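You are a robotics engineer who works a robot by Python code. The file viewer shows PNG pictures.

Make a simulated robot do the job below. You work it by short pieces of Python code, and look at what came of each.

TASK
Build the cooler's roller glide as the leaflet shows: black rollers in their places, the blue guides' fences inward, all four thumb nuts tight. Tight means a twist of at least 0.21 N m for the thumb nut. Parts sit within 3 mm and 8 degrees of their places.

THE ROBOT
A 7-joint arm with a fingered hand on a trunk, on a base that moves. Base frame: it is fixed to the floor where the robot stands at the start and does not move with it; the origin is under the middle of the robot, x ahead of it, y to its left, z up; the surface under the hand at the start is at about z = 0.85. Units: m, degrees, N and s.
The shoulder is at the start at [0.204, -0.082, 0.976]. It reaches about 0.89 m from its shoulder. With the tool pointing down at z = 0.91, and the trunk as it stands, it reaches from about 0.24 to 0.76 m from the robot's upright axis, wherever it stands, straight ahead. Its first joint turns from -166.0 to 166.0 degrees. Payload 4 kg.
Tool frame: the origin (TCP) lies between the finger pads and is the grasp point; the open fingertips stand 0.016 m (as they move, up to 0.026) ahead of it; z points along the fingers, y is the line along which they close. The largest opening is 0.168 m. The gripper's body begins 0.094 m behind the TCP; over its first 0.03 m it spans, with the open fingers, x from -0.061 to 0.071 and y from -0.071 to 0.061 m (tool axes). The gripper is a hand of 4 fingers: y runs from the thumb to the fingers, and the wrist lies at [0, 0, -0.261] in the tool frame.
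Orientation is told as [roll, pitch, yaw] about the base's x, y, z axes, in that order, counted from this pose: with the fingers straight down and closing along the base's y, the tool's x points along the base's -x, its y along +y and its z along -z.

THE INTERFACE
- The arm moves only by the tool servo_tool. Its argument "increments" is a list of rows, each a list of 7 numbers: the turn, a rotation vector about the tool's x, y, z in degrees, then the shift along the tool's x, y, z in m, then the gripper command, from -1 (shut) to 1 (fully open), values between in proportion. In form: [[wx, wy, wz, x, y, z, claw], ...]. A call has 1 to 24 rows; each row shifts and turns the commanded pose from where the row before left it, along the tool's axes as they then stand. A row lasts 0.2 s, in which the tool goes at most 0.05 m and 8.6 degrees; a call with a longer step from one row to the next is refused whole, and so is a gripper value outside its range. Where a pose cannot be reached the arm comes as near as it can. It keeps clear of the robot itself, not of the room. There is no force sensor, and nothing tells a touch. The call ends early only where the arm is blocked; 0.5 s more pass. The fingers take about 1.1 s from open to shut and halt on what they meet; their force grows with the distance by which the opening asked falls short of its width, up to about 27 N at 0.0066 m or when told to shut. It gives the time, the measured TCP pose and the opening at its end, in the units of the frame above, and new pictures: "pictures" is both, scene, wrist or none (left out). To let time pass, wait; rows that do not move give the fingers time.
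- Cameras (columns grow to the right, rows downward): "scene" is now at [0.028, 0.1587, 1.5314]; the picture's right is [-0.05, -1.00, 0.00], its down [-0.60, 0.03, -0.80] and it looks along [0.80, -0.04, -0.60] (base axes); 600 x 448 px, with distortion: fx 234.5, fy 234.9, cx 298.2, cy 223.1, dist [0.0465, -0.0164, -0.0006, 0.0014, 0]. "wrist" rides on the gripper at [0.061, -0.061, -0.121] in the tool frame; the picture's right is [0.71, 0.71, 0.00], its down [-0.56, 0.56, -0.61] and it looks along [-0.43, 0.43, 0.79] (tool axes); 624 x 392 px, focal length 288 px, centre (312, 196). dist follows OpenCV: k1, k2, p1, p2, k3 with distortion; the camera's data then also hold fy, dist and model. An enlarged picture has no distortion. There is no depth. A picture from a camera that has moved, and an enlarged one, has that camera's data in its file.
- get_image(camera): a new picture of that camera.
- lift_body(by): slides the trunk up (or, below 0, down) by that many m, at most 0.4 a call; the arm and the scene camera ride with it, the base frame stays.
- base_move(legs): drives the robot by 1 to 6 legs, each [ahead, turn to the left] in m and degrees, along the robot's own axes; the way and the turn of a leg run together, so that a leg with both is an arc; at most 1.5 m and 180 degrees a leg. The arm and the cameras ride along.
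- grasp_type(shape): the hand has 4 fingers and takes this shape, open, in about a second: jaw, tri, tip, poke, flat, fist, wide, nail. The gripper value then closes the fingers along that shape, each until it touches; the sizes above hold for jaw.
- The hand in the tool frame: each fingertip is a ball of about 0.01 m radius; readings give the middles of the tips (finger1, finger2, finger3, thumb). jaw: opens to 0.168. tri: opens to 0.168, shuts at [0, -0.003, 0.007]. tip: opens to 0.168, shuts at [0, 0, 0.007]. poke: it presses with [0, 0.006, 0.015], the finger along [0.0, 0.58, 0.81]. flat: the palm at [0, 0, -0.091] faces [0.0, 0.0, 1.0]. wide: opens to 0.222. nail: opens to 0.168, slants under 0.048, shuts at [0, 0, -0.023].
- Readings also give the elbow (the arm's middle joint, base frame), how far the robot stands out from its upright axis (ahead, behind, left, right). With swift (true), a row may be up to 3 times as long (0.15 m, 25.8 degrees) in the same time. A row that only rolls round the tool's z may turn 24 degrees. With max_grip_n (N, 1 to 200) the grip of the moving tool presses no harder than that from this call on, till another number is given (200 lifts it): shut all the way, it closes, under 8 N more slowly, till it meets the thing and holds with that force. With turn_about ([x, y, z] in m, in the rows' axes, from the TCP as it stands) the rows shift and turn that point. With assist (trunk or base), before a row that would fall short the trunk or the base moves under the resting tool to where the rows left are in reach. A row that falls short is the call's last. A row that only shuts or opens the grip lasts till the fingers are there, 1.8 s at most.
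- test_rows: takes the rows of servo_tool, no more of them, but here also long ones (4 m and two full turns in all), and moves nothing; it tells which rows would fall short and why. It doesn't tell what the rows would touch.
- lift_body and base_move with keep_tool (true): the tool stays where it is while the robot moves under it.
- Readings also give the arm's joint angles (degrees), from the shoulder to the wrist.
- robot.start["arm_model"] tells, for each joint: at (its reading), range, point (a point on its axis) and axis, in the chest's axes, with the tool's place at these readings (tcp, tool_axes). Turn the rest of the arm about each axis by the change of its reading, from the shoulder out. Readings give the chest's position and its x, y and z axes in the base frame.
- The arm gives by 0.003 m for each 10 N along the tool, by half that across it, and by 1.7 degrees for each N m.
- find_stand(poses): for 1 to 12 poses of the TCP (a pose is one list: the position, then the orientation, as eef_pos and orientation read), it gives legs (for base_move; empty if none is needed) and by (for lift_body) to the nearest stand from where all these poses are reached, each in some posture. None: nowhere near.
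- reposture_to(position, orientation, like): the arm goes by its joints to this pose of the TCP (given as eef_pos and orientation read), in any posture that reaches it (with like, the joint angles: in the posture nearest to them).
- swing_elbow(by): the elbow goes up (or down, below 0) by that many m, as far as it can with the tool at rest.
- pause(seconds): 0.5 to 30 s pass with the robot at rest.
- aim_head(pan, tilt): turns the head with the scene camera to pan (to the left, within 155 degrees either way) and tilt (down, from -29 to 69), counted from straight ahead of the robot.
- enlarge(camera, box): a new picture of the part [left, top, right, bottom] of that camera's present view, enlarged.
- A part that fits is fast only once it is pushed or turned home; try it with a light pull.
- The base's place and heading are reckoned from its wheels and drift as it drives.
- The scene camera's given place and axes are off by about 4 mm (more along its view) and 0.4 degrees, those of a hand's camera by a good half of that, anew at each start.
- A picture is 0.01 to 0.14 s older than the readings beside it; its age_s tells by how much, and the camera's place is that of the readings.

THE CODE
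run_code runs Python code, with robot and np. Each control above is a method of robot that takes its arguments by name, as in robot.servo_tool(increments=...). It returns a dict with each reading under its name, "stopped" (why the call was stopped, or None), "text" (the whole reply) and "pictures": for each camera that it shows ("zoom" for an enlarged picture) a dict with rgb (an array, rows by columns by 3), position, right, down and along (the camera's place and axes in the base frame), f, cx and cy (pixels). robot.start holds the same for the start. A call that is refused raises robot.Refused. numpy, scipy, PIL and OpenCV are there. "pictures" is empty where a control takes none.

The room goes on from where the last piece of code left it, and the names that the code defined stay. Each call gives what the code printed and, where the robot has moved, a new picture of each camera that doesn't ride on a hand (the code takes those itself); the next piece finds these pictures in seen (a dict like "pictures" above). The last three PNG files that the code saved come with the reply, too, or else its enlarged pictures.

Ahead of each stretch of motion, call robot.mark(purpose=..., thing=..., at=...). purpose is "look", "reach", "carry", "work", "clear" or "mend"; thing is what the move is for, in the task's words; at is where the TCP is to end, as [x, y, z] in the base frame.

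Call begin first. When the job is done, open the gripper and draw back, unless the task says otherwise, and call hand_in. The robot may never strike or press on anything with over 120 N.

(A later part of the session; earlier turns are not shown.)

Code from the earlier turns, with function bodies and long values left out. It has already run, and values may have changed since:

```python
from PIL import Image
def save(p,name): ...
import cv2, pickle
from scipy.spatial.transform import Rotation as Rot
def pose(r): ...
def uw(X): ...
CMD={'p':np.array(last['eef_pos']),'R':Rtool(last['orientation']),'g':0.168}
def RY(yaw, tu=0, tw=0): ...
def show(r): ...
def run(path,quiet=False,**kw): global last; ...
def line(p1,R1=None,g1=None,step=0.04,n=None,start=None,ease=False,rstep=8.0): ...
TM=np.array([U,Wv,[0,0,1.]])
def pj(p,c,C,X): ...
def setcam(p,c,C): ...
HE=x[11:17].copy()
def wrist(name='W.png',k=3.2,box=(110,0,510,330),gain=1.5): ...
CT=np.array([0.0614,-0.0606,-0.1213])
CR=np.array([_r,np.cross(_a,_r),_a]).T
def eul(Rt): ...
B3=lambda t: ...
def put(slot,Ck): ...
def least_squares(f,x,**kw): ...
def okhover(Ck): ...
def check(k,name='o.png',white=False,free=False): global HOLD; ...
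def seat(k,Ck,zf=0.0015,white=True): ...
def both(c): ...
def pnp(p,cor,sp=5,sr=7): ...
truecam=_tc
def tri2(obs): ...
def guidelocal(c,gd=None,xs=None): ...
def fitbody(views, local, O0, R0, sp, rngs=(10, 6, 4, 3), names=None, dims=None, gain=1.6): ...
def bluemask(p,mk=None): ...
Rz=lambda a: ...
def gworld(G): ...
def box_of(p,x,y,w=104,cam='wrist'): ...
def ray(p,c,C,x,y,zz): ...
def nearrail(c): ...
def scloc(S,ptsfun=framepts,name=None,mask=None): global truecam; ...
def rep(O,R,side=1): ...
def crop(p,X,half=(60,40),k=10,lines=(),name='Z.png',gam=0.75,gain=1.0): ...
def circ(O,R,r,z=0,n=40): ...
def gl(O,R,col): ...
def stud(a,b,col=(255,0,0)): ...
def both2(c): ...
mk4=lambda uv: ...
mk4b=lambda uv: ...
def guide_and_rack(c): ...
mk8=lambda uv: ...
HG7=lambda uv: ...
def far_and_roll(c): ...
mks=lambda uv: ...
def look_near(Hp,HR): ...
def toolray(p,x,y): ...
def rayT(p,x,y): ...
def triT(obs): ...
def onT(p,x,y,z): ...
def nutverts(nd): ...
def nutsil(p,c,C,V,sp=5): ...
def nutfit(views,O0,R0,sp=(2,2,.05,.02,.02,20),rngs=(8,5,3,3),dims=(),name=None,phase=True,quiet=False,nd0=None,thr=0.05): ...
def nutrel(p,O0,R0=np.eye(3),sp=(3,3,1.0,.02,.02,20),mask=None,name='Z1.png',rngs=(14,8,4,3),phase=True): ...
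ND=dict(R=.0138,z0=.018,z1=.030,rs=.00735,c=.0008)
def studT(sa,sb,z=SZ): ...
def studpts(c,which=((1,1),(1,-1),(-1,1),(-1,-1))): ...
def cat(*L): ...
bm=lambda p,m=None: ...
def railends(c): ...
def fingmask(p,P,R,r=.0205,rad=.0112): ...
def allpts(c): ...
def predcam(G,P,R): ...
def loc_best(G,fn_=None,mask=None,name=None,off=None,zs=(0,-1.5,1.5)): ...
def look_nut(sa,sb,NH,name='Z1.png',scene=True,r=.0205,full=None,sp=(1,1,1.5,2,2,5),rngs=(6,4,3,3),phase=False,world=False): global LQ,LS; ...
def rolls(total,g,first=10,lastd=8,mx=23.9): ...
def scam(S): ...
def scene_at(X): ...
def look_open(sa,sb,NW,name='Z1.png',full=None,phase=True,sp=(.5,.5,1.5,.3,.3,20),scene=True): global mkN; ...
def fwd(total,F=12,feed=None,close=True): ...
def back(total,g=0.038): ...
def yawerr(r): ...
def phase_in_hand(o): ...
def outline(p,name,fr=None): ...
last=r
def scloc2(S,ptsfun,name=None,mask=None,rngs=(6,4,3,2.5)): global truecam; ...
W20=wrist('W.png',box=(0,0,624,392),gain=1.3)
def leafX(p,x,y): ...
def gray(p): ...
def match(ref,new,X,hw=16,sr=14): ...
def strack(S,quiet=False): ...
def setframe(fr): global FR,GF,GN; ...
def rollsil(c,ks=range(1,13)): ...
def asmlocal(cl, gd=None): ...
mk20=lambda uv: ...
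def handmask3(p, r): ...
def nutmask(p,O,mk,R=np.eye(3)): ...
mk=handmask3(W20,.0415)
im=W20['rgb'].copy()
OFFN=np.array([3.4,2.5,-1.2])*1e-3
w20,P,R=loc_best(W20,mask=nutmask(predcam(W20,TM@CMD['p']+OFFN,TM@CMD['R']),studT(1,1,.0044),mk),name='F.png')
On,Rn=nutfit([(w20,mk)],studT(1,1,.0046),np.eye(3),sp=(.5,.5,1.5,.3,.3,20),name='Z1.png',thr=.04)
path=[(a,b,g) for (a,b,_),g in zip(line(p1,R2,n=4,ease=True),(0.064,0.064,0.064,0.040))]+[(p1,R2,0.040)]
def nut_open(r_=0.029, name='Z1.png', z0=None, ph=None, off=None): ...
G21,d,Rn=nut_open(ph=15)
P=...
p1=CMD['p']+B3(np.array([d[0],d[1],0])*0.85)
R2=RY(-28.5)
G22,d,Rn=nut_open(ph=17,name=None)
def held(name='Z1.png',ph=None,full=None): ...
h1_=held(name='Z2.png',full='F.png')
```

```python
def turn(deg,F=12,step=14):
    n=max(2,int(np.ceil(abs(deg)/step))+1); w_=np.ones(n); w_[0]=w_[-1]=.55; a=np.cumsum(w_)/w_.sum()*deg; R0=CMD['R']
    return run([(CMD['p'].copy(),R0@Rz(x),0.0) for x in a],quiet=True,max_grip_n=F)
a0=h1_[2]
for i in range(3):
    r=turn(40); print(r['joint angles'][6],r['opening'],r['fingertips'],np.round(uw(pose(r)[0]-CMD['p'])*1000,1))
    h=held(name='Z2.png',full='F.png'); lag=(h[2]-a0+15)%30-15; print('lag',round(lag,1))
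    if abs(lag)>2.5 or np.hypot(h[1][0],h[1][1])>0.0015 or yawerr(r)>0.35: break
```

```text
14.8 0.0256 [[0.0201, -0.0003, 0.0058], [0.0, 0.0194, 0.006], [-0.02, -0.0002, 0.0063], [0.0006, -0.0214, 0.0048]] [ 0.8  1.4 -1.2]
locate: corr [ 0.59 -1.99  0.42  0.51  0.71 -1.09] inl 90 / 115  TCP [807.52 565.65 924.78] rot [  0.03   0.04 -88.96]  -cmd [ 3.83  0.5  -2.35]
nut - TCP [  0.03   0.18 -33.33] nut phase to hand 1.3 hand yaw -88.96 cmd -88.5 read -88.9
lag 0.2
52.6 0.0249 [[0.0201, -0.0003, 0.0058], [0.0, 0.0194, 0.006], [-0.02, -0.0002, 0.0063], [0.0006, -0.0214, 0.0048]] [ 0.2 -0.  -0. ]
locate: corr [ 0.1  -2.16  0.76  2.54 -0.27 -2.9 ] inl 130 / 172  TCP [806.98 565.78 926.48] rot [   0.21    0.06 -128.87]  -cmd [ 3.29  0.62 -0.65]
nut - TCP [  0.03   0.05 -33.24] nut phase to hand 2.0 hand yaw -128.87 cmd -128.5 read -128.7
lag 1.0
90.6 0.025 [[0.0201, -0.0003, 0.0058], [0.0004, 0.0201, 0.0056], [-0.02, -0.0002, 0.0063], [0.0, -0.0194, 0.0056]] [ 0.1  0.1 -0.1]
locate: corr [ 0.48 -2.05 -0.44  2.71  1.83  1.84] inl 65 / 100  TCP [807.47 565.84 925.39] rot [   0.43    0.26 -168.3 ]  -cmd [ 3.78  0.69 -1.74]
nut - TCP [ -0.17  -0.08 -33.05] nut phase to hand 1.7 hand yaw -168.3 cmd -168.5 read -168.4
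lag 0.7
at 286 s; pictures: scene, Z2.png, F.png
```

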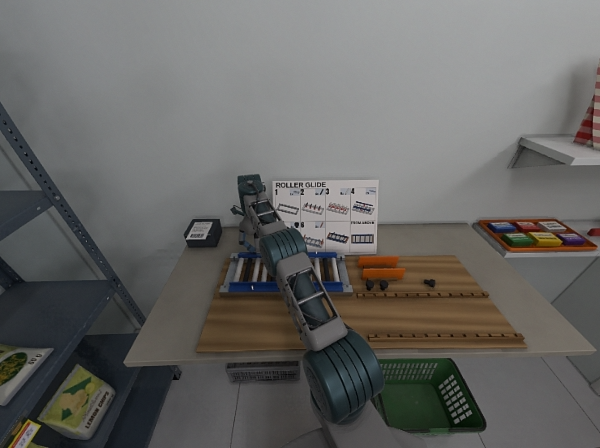

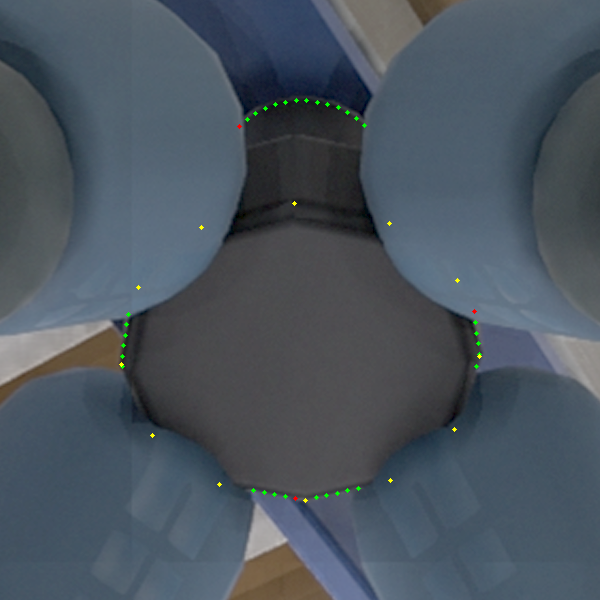

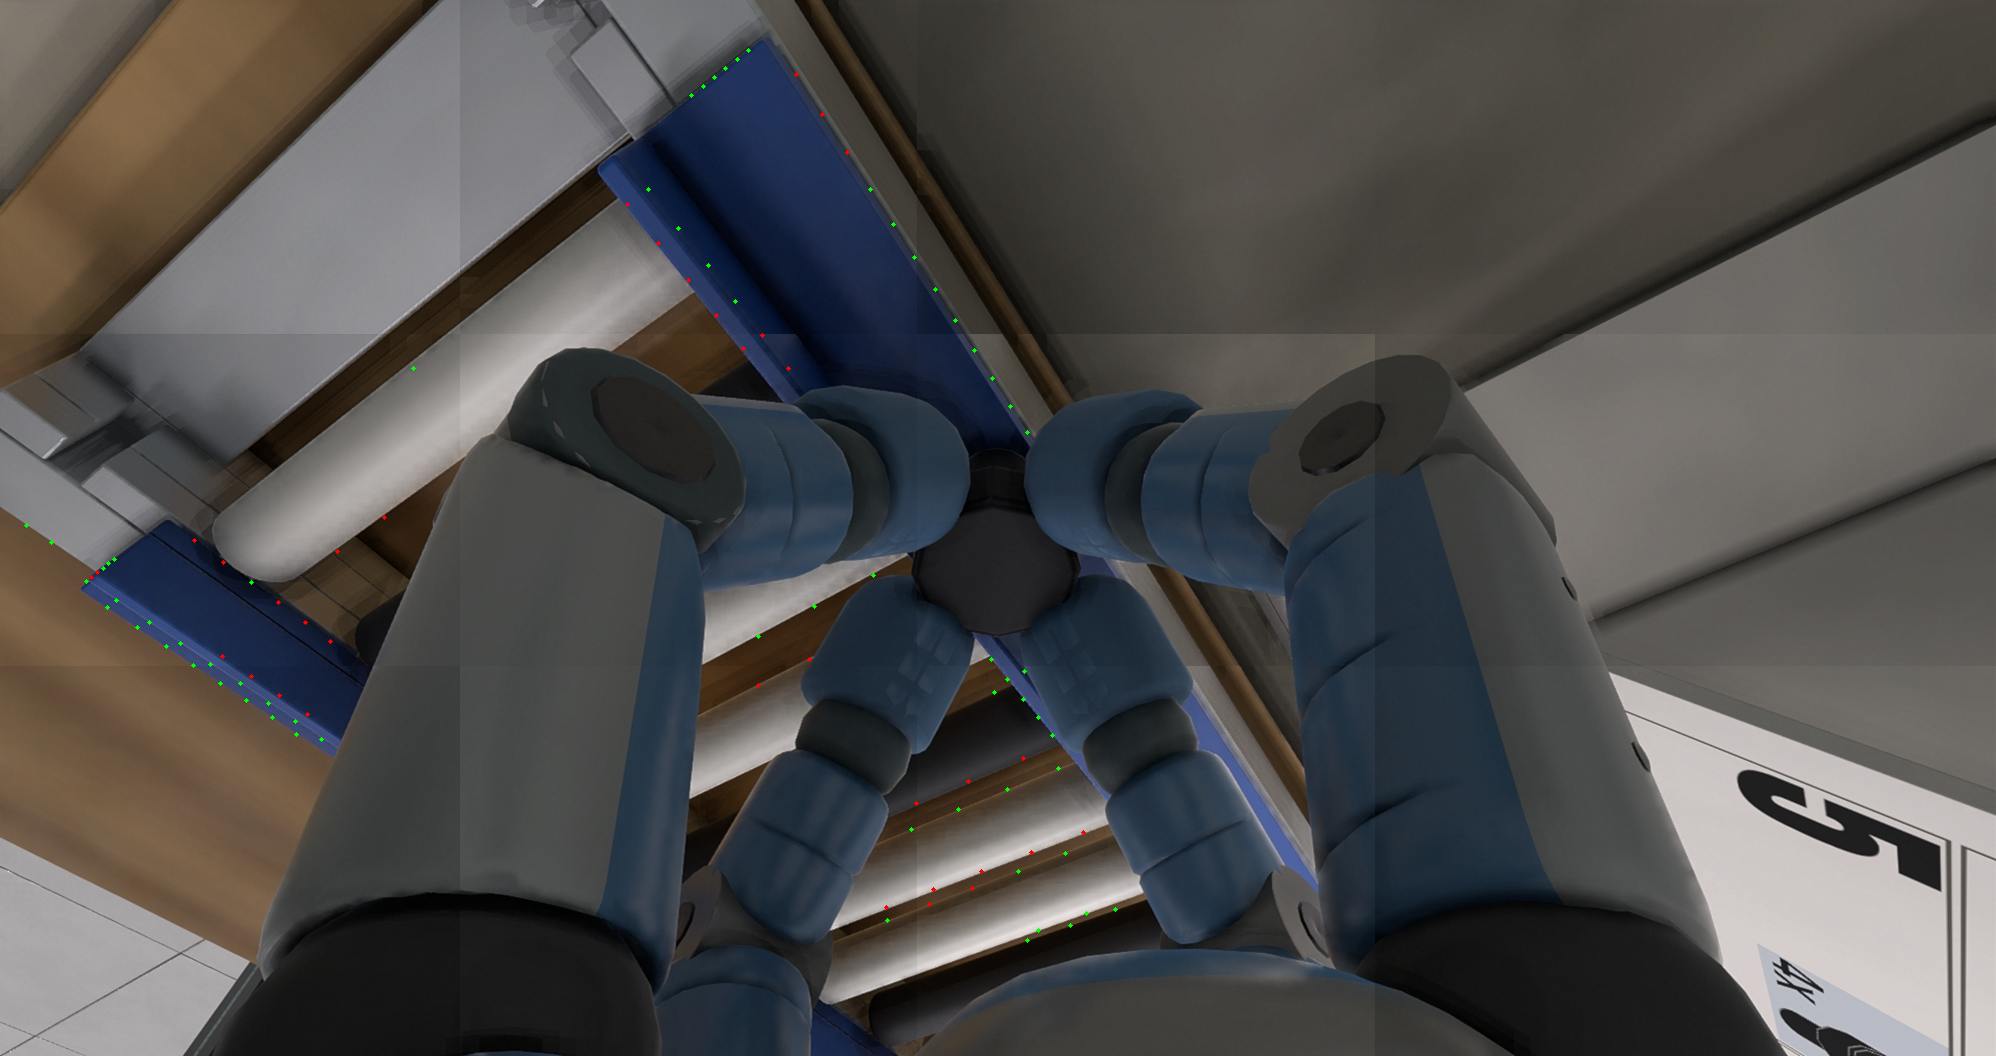

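```python
for i in range(2):
    r=turn(20); print(r['joint angles'][6],r['opening'],r['fingertips'],np.round(uw(pose(r)[0]-CMD['p'])*1000,1),'yaw err',yawerr(r))
    h=held(name='Z2.png',full='F.png'); lag=(h[2]-a0+15)%30-15; print('lag',round(lag,1))
    if abs(lag)>2.5 or np.hypot(h[1][0],h[1][1])>0.0015 or yawerr(r)>0.45: break
```

```text
112.9 0.0256 [[0.0201, -0.0003, 0.0058], [0.0004, 0.0201, 0.0056], [-0.02, -0.0002, 0.0063], [0.0, -0.0194, 0.0056]] [ 0.1  0.1 -0.2] yaw err -0.2
locate: corr [ 0.57 -1.67 -1.07 -0.3   0.65 -2.1 ] inl 38 / 54  TCP [807.48 566.09 924.93] rot [  0.11   0.22 171.18]  -cmd [ 3.79  0.94 -2.21]
nut - TCP [ -0.51  -0.16 -33.19] nut phase to hand 3.9 hand yaw 171.18 cmd 171.5 read 171.3
lag 2.9
at 287 s; pictures: scene, Z2.png, F.png
```

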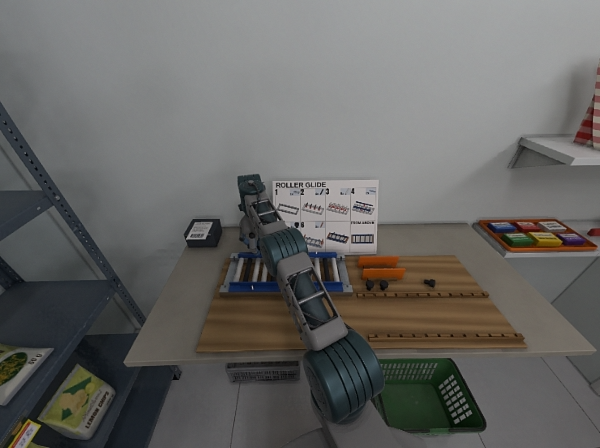

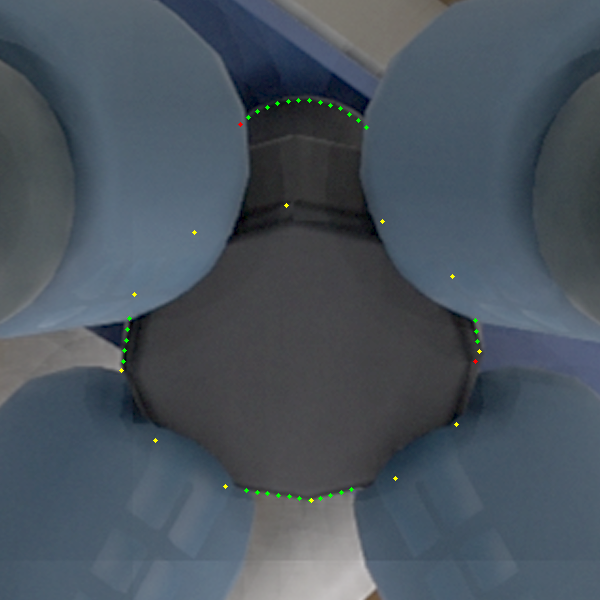

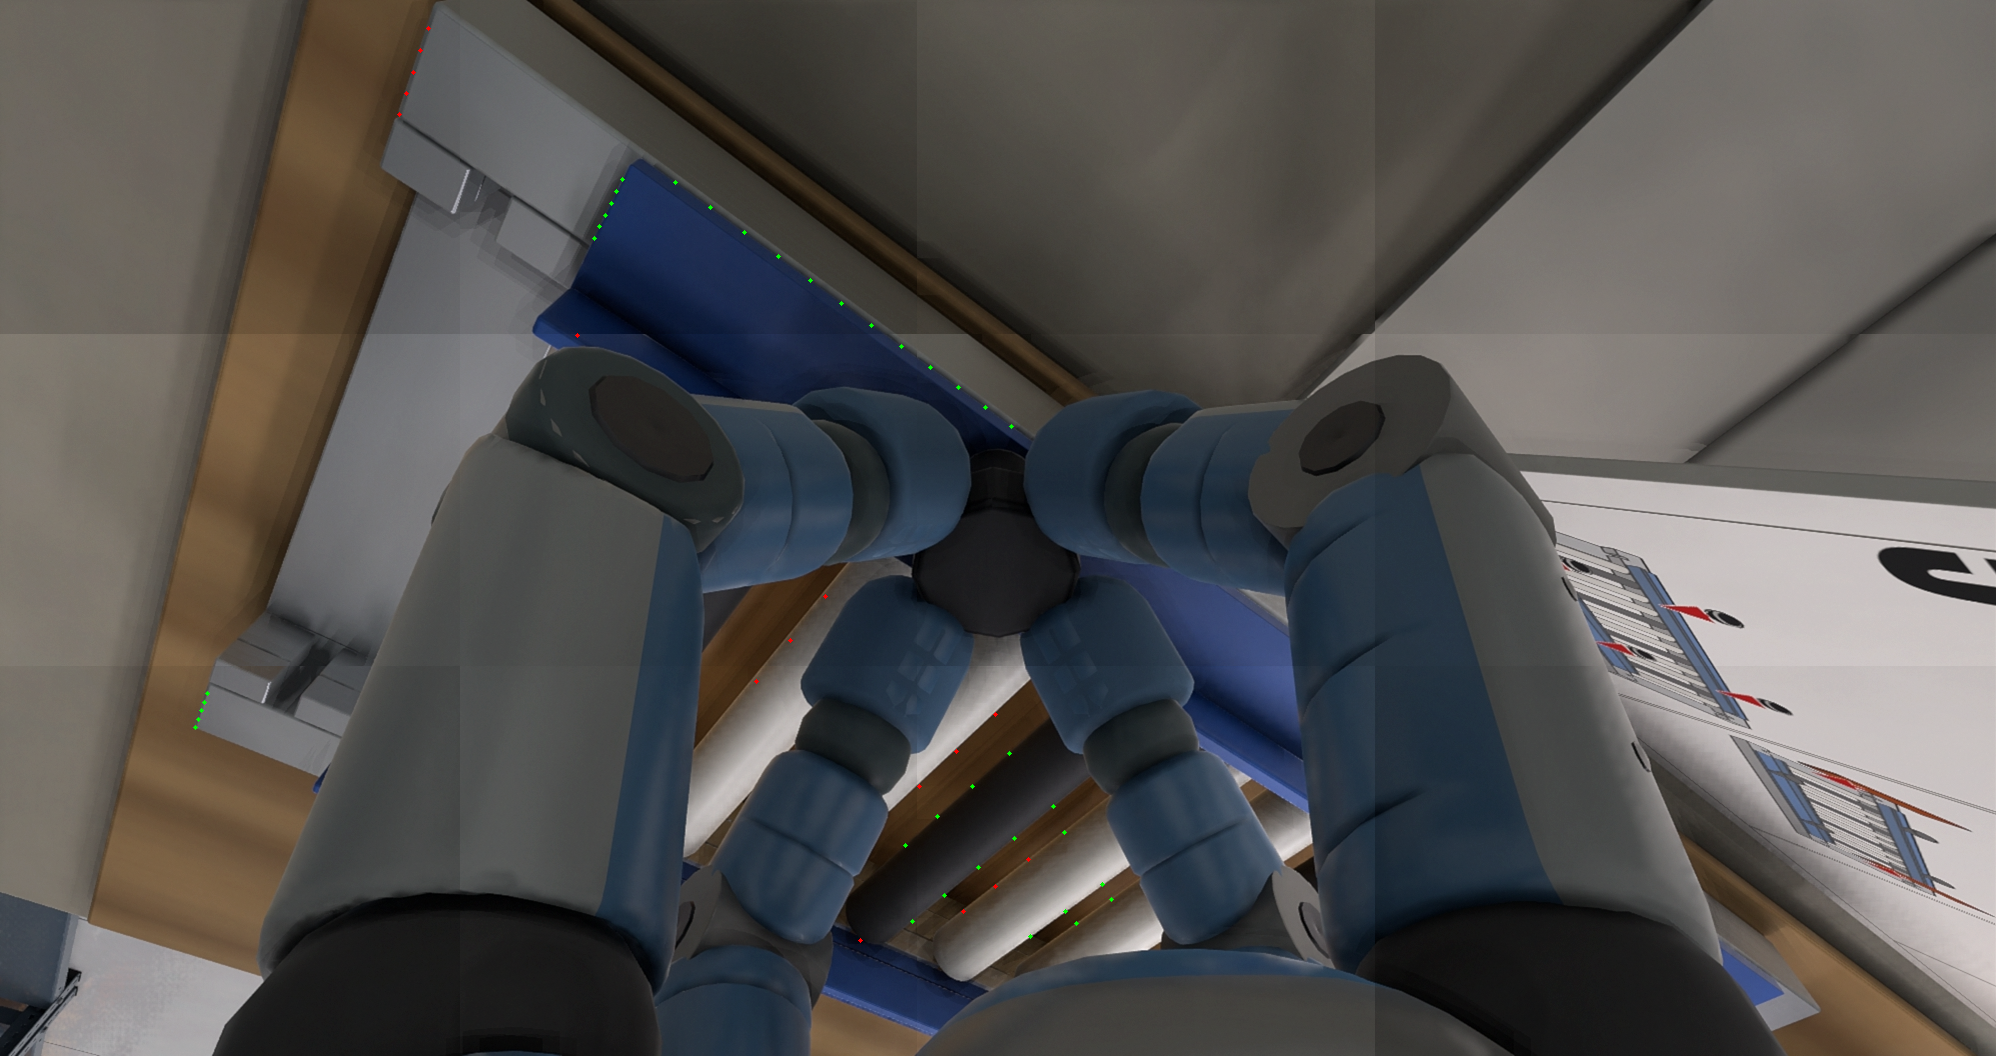

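```python
r=turn(25); print(r['joint angles'],r['opening'],r['fingertips'],np.round(uw(pose(r)[0]-CMD['p'])*1000,1),'yaw err',yawerr(r))
h=held(name='Z2.png',full='F.png'); lag=(h[2]-a0+15)%30-15; print('lag',round(lag,1))
```

```text
[-25.6, 0.7, 60.3, 29.5, 13.9, 90.2, 136.0] 0.0249 [[0.0201, -0.0003, 0.0058], [0.0004, 0.0201, 0.0056], [-0.02, -0.0002, 0.0063], [0.0, -0.0194, 0.0056]] [-0.1  0.3 -0.1] yaw err -0.3
locate: corr [-0.36 -2.54 -0.83 -0.1  -0.29 -0.56] inl 68 / 91  TCP [806.75 565.15 923.58] rot [ -0.01  -0.02 146.17]  -cmd [ 3.07 -0.   -3.55]
nut - TCP [ -0.71  -0.23 -33.64] nut phase to hand 4.0 hand yaw 146.17 cmd 146.5 read 146.2
lag 3.0
at 288 s; pictures: scene, Z2.png, F.png
```

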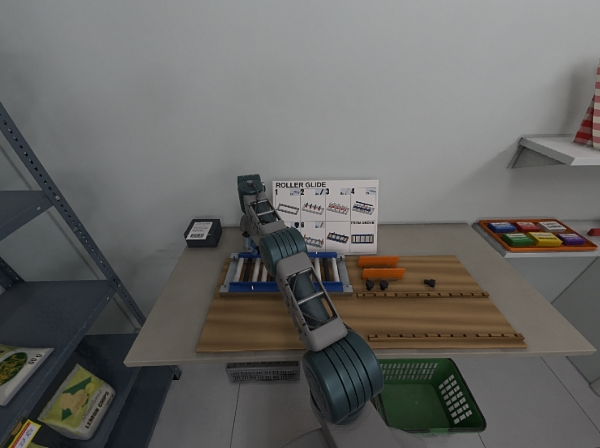

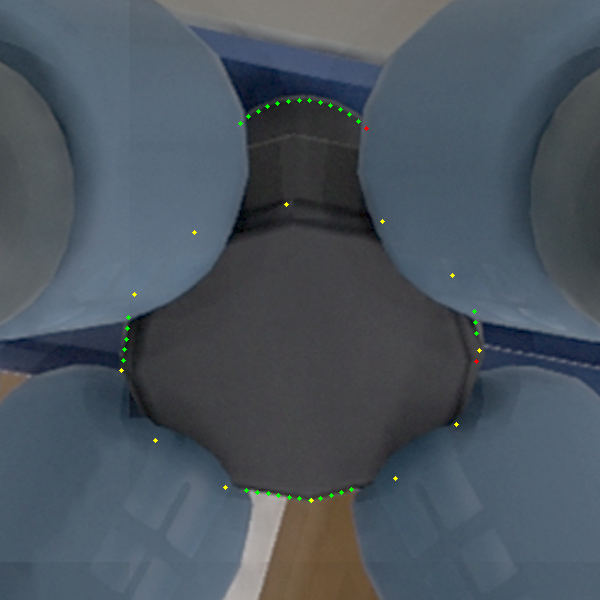

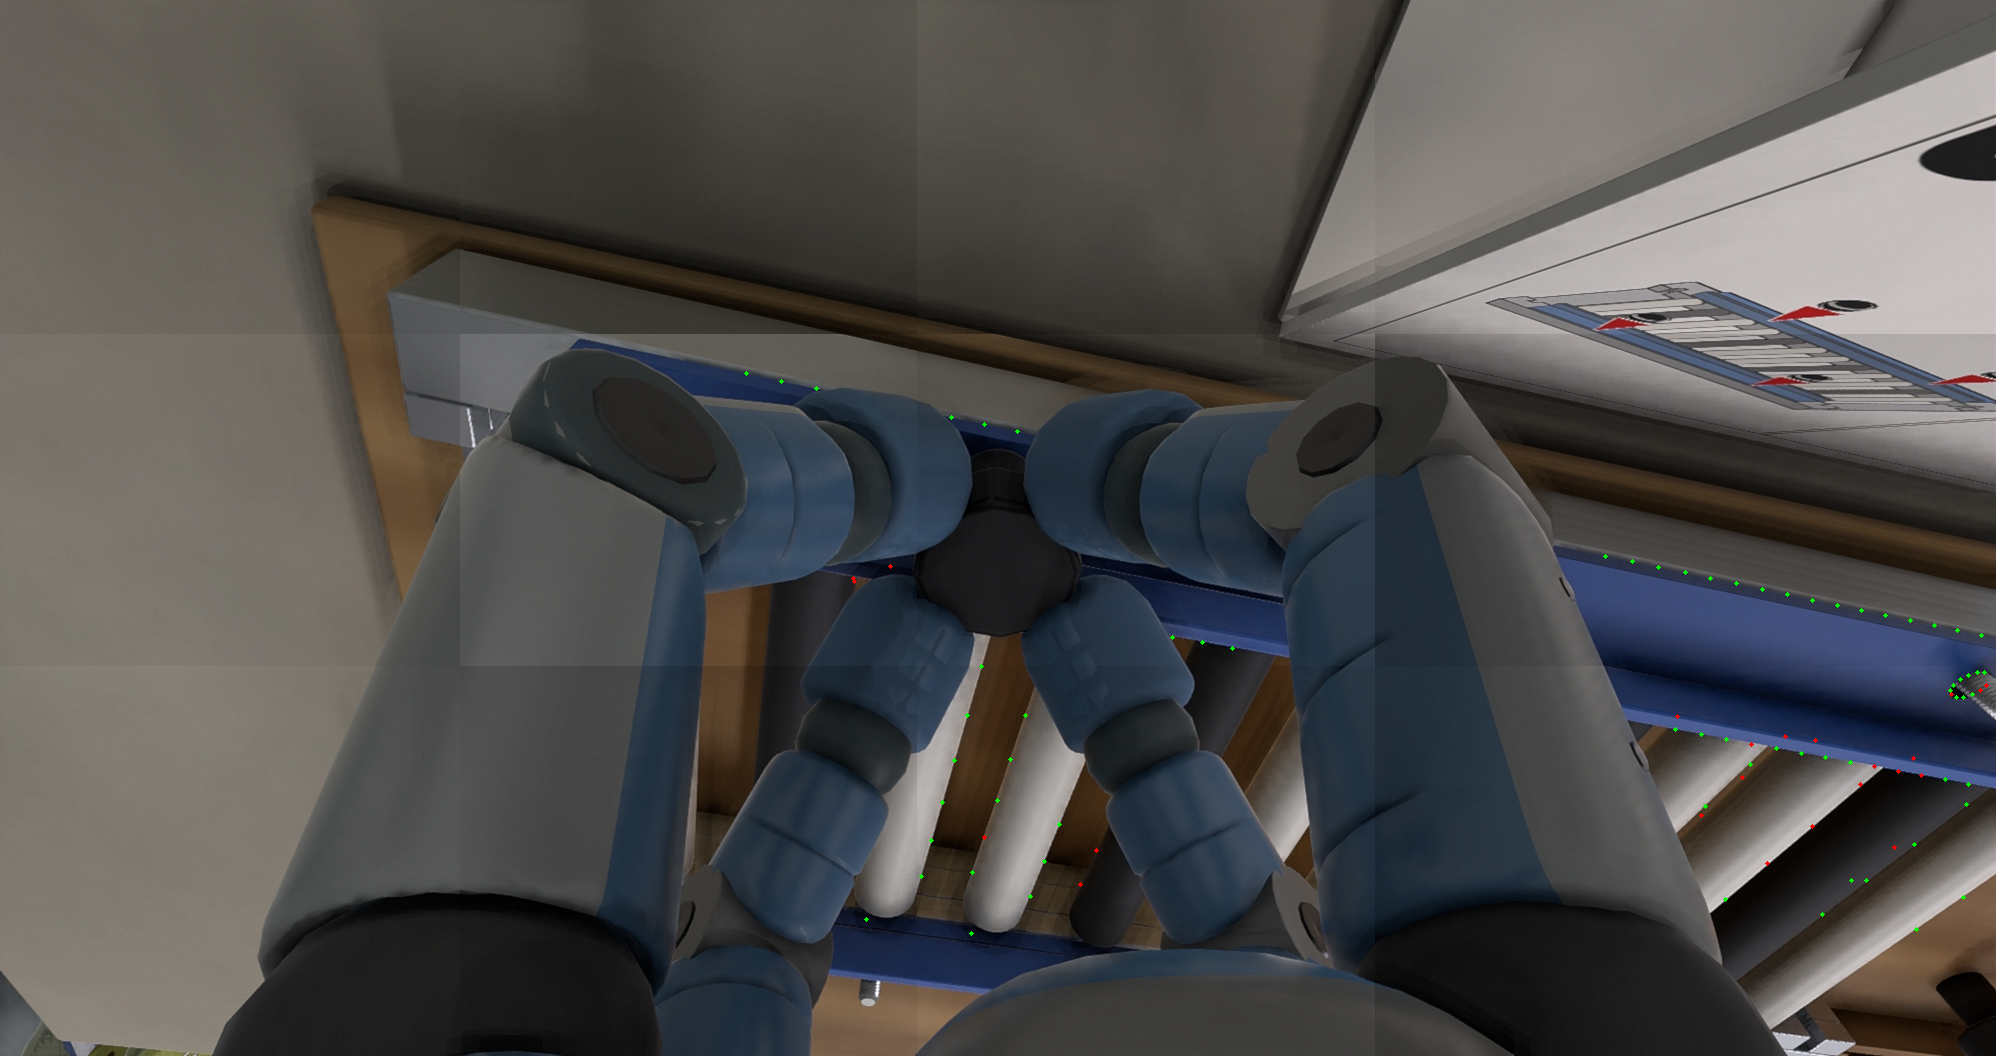

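```python
def back(total,g=0.040,rise=0.0015,shift=np.zeros(3)):
    p0=CMD['p'].copy(); R0=CMD['R']; up=p0+[0,0,rise]
    n=int(np.ceil((total-16)/23.9)); a=np.cumsum([8]+[(total-16)/n]*n+[8])
    path=[(p0,R0,g)]+[(up,R0@Rz(-x),g) for x in a[:-1]]+[(p0+shift,R0@Rz(-a[-1]),g)]
    return run(path,quiet=True)
r=back(209); show(r)
G23,d,Rn=nut_open()
w23,P,R=loc_best(G23,mask=nutmask(predcam(G23,TM@CMD['p']+OFFN,TM@CMD['R']),TM@CMD['p']+OFFN+d,handmask3(G23,.029)),name='F.png')
s=scene_at(studT(1,1)+[0,0,.012]); save(s,'Z2.png')
```

```text
t 291.6 uwz [805.1 566.  928.2] rot(u,w,z) [ 0.01  0.1  -4.4 ] err mm [1.4 0.9 1.1] deg [0.01 0.1  0.1 ] open 0.0399 stop None
   q [-13.2, -13.8, 66.1, 18.2, 0.3, 95.8, -57.9] tips [[0.0293, -0.0001, 0.0056], [-0.0005, 0.0292, 0.0057], [-0.0301, 0.0004, 0.0061], [0.0002, -0.0296, 0.0067]] chest z 1.0509
nut: O [806.17 567.16 891.53] axis [-0.001  0.002  1.   ] shift [ -0.92  -0.49  -0.91  -0.14  -0.04 -16.64] sd [0.12 0.11 0.23 0.2  0.2  0.74] inl [(97, 101)] sc 0.45
nut - TCP [ -0.92  -0.49 -34.41] phase -16.6
locate: corr [ 1.73 -1.91  0.52  0.11  1.27 -0.37] inl 82 / 95  TCP [808.68 565.73 924.88] rot [ 0.01  0.17 -4.42]  -cmd [ 5.    0.58 -2.26]
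at 292 s; pictures: scene, Z1.png, F.png, Z2.png
```

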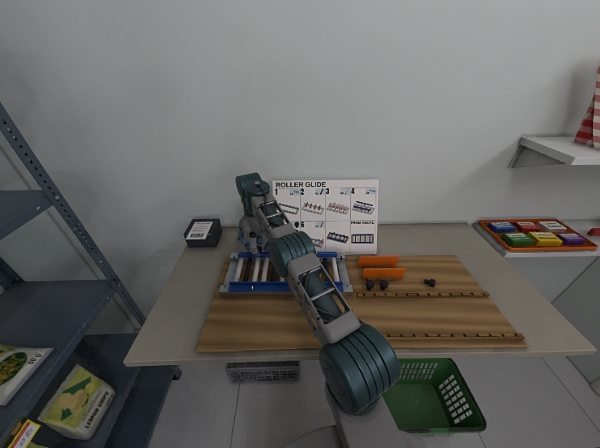

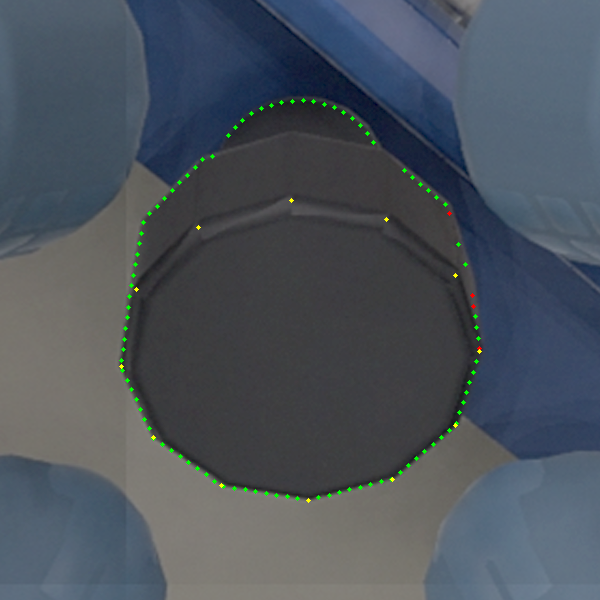

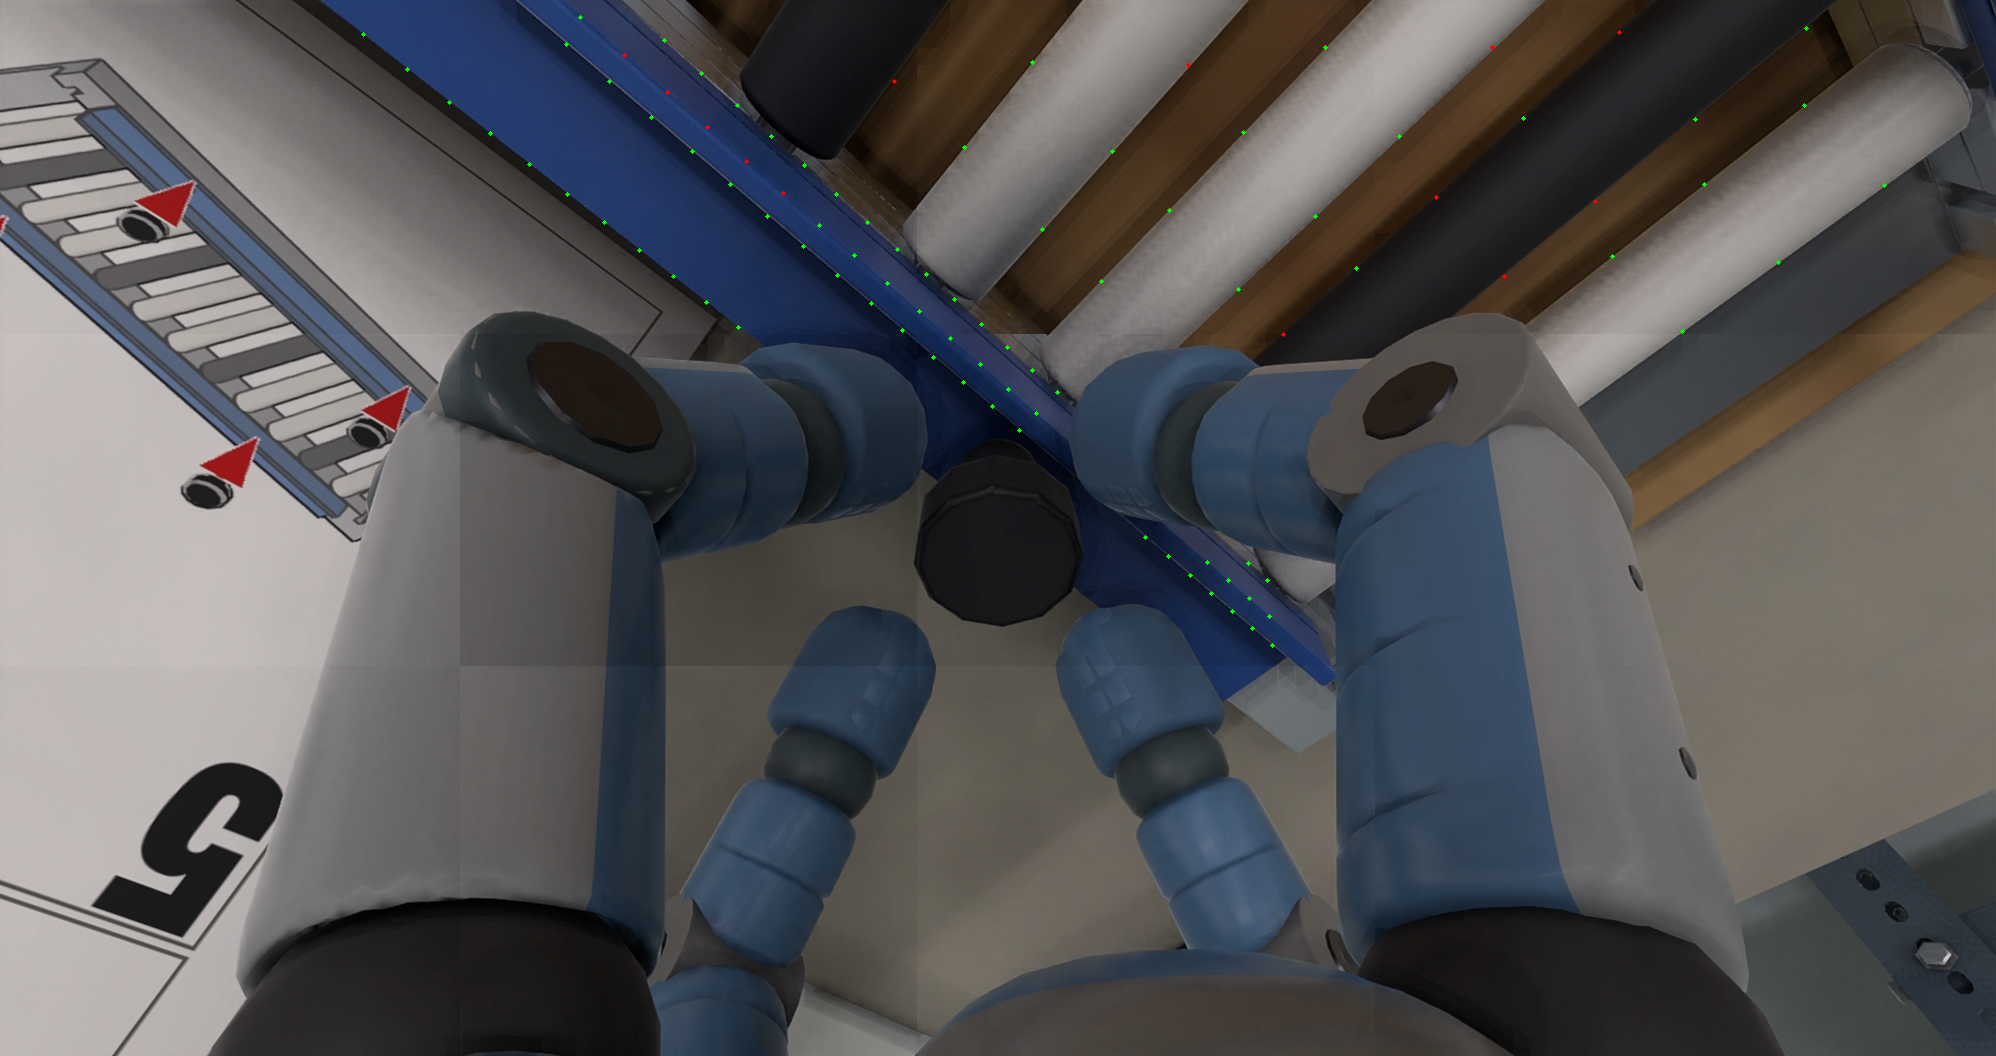

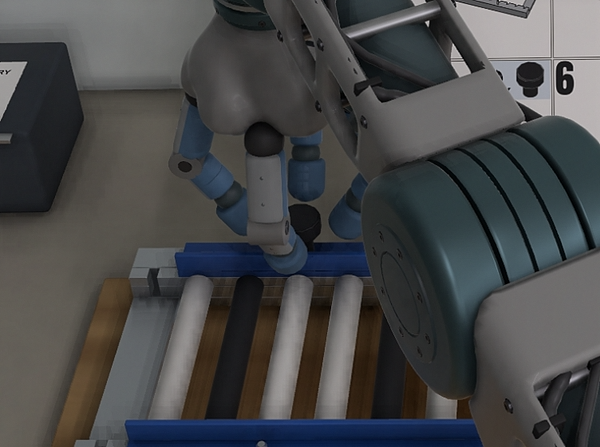

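```python
p1=CMD['p']+B3(np.array([-.6,-.3,-.5])*1e-3)
r=run([(p1,CMD['R'],0.040),(p1,CMD['R'],0.040),(p1,CMD['R'],0.0),(p1,CMD['R'],0.0)],max_grip_n=12)
h0=held(name='Z1.png'); a0=h0[2]
for i in range(4):
    r=turn(25); print(r['joint angles'][6],r['opening'],r['fingertips'],np.round(uw(pose(r)[0]-CMD['p'])*1000,1),'yaw err',yawerr(r))
    h=held(name='Z2.png',full='F.png'); lag=(h[2]-a0+7)%30-7; print('lag',round(lag,1))
    if abs(lag)>3.5 or np.hypot(h[1][0],h[1][1])>0.0015 or yawerr(r)>0.45: break
```

```text
t 293.6 uwz [804.9 566.1 927.2] rot(u,w,z) [-0.08  0.21 -4.6 ] err mm [1.8 1.2 0.6] deg [-0.08  0.21 -0.1 ] open 0.0238 stop None
   q [-12.5, -14.5, 66.0, 18.4, 0.2, 95.7, -57.4] tips [[0.0214, 0.0001, 0.0061], [0.0002, 0.021, 0.0058], [-0.0192, -0.0001, 0.0062], [-0.0004, -0.0196, 0.0055]] chest z 1.0509
locate: corr [ 2.29 -2.85 -0.65  0.56  0.89 -2.31] inl 78 / 92  TCP [808.8  564.42 924.76] rot [-0.05  0.26 -4.73]  -cmd [ 5.71 -0.43 -1.88]
nut - TCP [ -1.11   0.85 -34.25] nut phase to hand 3.0 hand yaw -4.73 cmd -4.5 read -4.6
-31.9 0.024 [[0.0209, 0.0005, 0.0064], [0.0003, 0.0197, 0.0066], [-0.0192, -0.0001, 0.0062], [-0.0008, -0.0189, 0.0059]] [1.5 0.8 0.3] yaw err -0.3
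locate: corr [ 1.42 -3.09  0.87 -0.41 -0.56 -1.45] inl 77 / 107  TCP [808.01 564.09 924.84] rot [ -0.06   0.1  -29.88]  -cmd [ 4.92 -0.76 -1.8 ]
nut - TCP [ -0.51   1.29 -34.13] nut phase to hand 2.2 hand yaw -29.88 cmd -29.5 read -29.8
lag -0.8
-7.0 0.0239 [[0.0209, 0.0005, 0.0064], [0.0003, 0.0197, 0.0066], [-0.0192, -0.0001, 0.0062], [0.0002, -0.02, 0.0063]] [ 1.5  1.  -0.4] yaw err -0.1
locate: corr [ 0.95 -2.66 -1.58 -0.21 -0.41 -0.98] inl 79 / 109  TCP [807.47 564.59 925.4 ] rot [ -0.05   0.2  -54.66]  -cmd [ 4.38 -0.26 -1.24]
nut - TCP [ -0.22   1.34 -33.97] nut phase to hand 2.3 hand yaw -54.66 cmd -54.5 read -54.6
lag -0.7
16.5 0.0239 [[0.0209, 0.0005, 0.0064], [0.0003, 0.0197, 0.0066], [-0.0192, -0.0001, 0.0062], [0.0002, -0.02, 0.0063]] [ 1.   0.9 -0.5] yaw err -0.5
locate: corr [ 0.56 -2.54 -0.19 -0.8   0.2  -1.15] inl 135 / 154  TCP [806.97 564.64 925.27] rot [  0.     0.32 -80.07]  -cmd [ 3.88 -0.21 -1.36]
nut - TCP [  0.48   1.23 -34.18] nut phase to hand 1.4 hand yaw -80.07 cmd -79.5 read -80.0
lag -1.6
34.5 0.025 [[0.0209, 0.0005, 0.0064], [0.0003, 0.0197, 0.0066], [-0.0192, -0.0001, 0.0062], [0.0004, -0.0194, 0.0045]] [ 1.3  0.5 -0.6] yaw err -0.4
locate: corr [ 0.26 -2.1  -0.26 -0.24  1.94 -2.41] inl 115 / 181  TCP [806.34 565.12 926.62] rot [   0.01    0.21 -105.04]  -cmd [ 3.25  0.27 -0.02]
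nut - TCP [  0.78   0.73 -34.16] nut phase to hand 1.2 hand yaw -105.04 cmd -104.5 read -104.9
lag -1.8
at 298 s; pictures: scene, Z1.png, Z2.png, F.png
```

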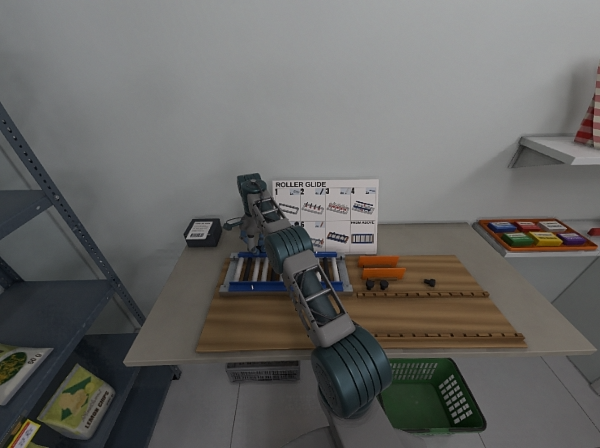

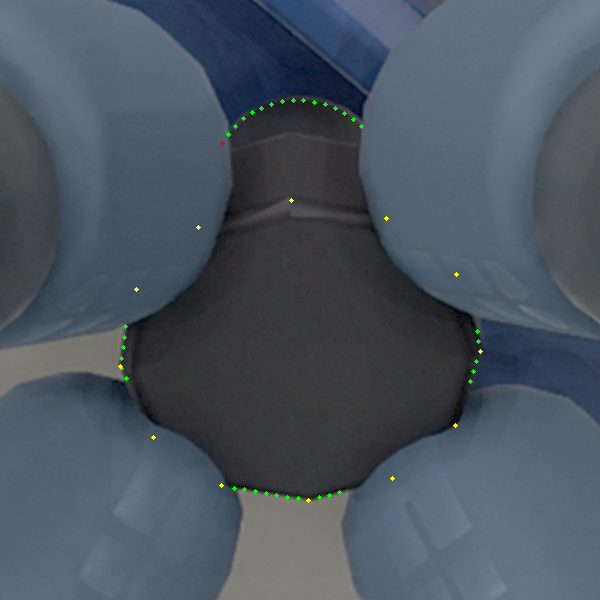

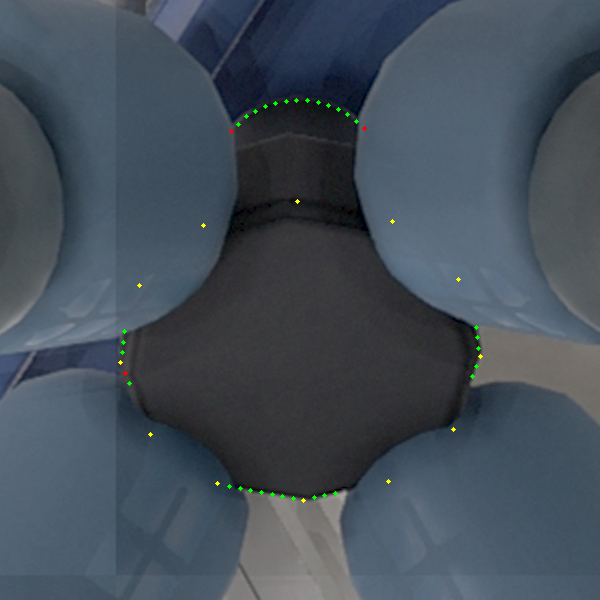

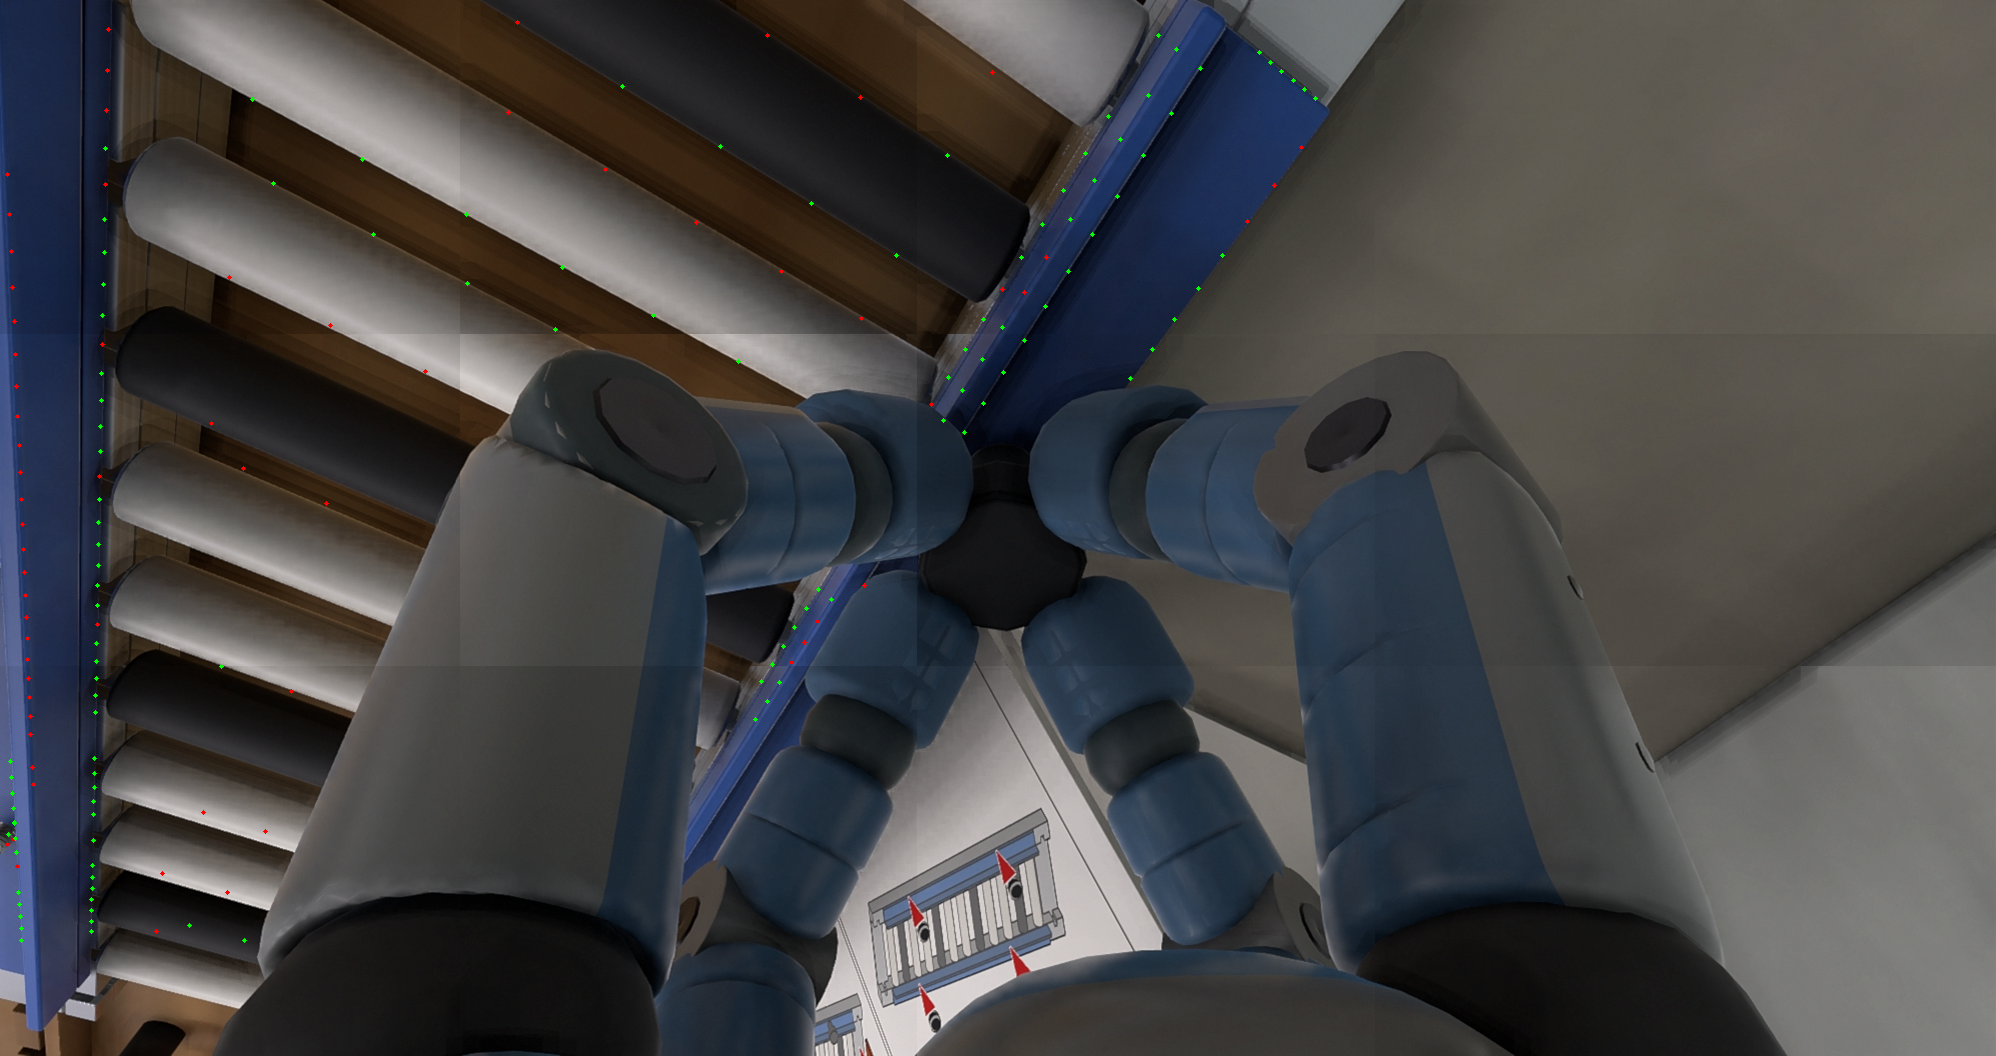

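```python
for i in range(3):
    r=turn(33); print(r['joint angles'][6],r['opening'],r['fingertips'],np.round(uw(pose(r)[0]-CMD['p'])*1000,1),'yaw err',yawerr(r))
    h=held(name='Z2.png',full='F.png'); lag=(h[2]-a0+7)%30-7; print('lag',round(lag,1))
    if abs(lag)>2.5 or np.hypot(h[1][0],h[1][1])>0.0018 or yawerr(r)>0.35: break
```

```text
62.4 0.025 [[0.0209, 0.0005, 0.0064], [0.0003, 0.0197, 0.0066], [-0.0192, -0.0001, 0.0062], [0.0004, -0.0194, 0.0045]] [ 0.8  0.9 -0.8] yaw err -0.2
locate: corr [ 0.17 -1.47 -0.27  1.81  0.65 -2.74] inl 102 / 143  TCP [806.34 566.11 926.51] rot [   0.05    0.39 -137.86]  -cmd [ 3.25  1.26 -0.12]
nut - TCP [  0.99  -0.03 -34.04] nut phase to hand 4.2 hand yaw -137.86 cmd -137.5 read -137.7
lag 1.2
94.9 0.0247 [[0.0209, 0.0005, 0.0064], [0.0003, 0.0197, 0.0066], [-0.0192, -0.0001, 0.0062], [0.0004, -0.0194, 0.0045]] [-0.8  1.6 -1. ] yaw err -0.5
locate: corr [-0.59 -2.11 -0.29  0.67  0.49  0.34] inl 63 / 83  TCP [805.86 565.3  923.62] rot [   0.01    0.23 -170.98]  -cmd [ 2.77  0.45 -3.01]
nut - TCP [  0.72  -0.63 -33.97] nut phase to hand 2.6 hand yaw -170.98 cmd -170.5 read -171.0
lag -0.4
126.0 0.0245 [[0.0209, 0.0005, 0.0064], [0.0003, 0.0197, 0.0066], [-0.0192, -0.0001, 0.0062], [-0.0001, -0.0206, 0.007]] [-0.8  2.  -0.8] yaw err -0.2
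locate: corr [ 0.16 -0.78 -0.37  1.15  1.03 -1.45] inl 81 / 100  TCP [806.48 566.83 925.12] rot [  0.24   0.2  156.22]  -cmd [ 3.4   1.98 -1.52]
nut - TCP [  0.27  -0.91 -34.36] nut phase to hand 5.1 hand yaw 156.22 cmd 156.5 read 156.3
lag 2.1
at 302 s; pictures: scene, Z2.png, F.png
```

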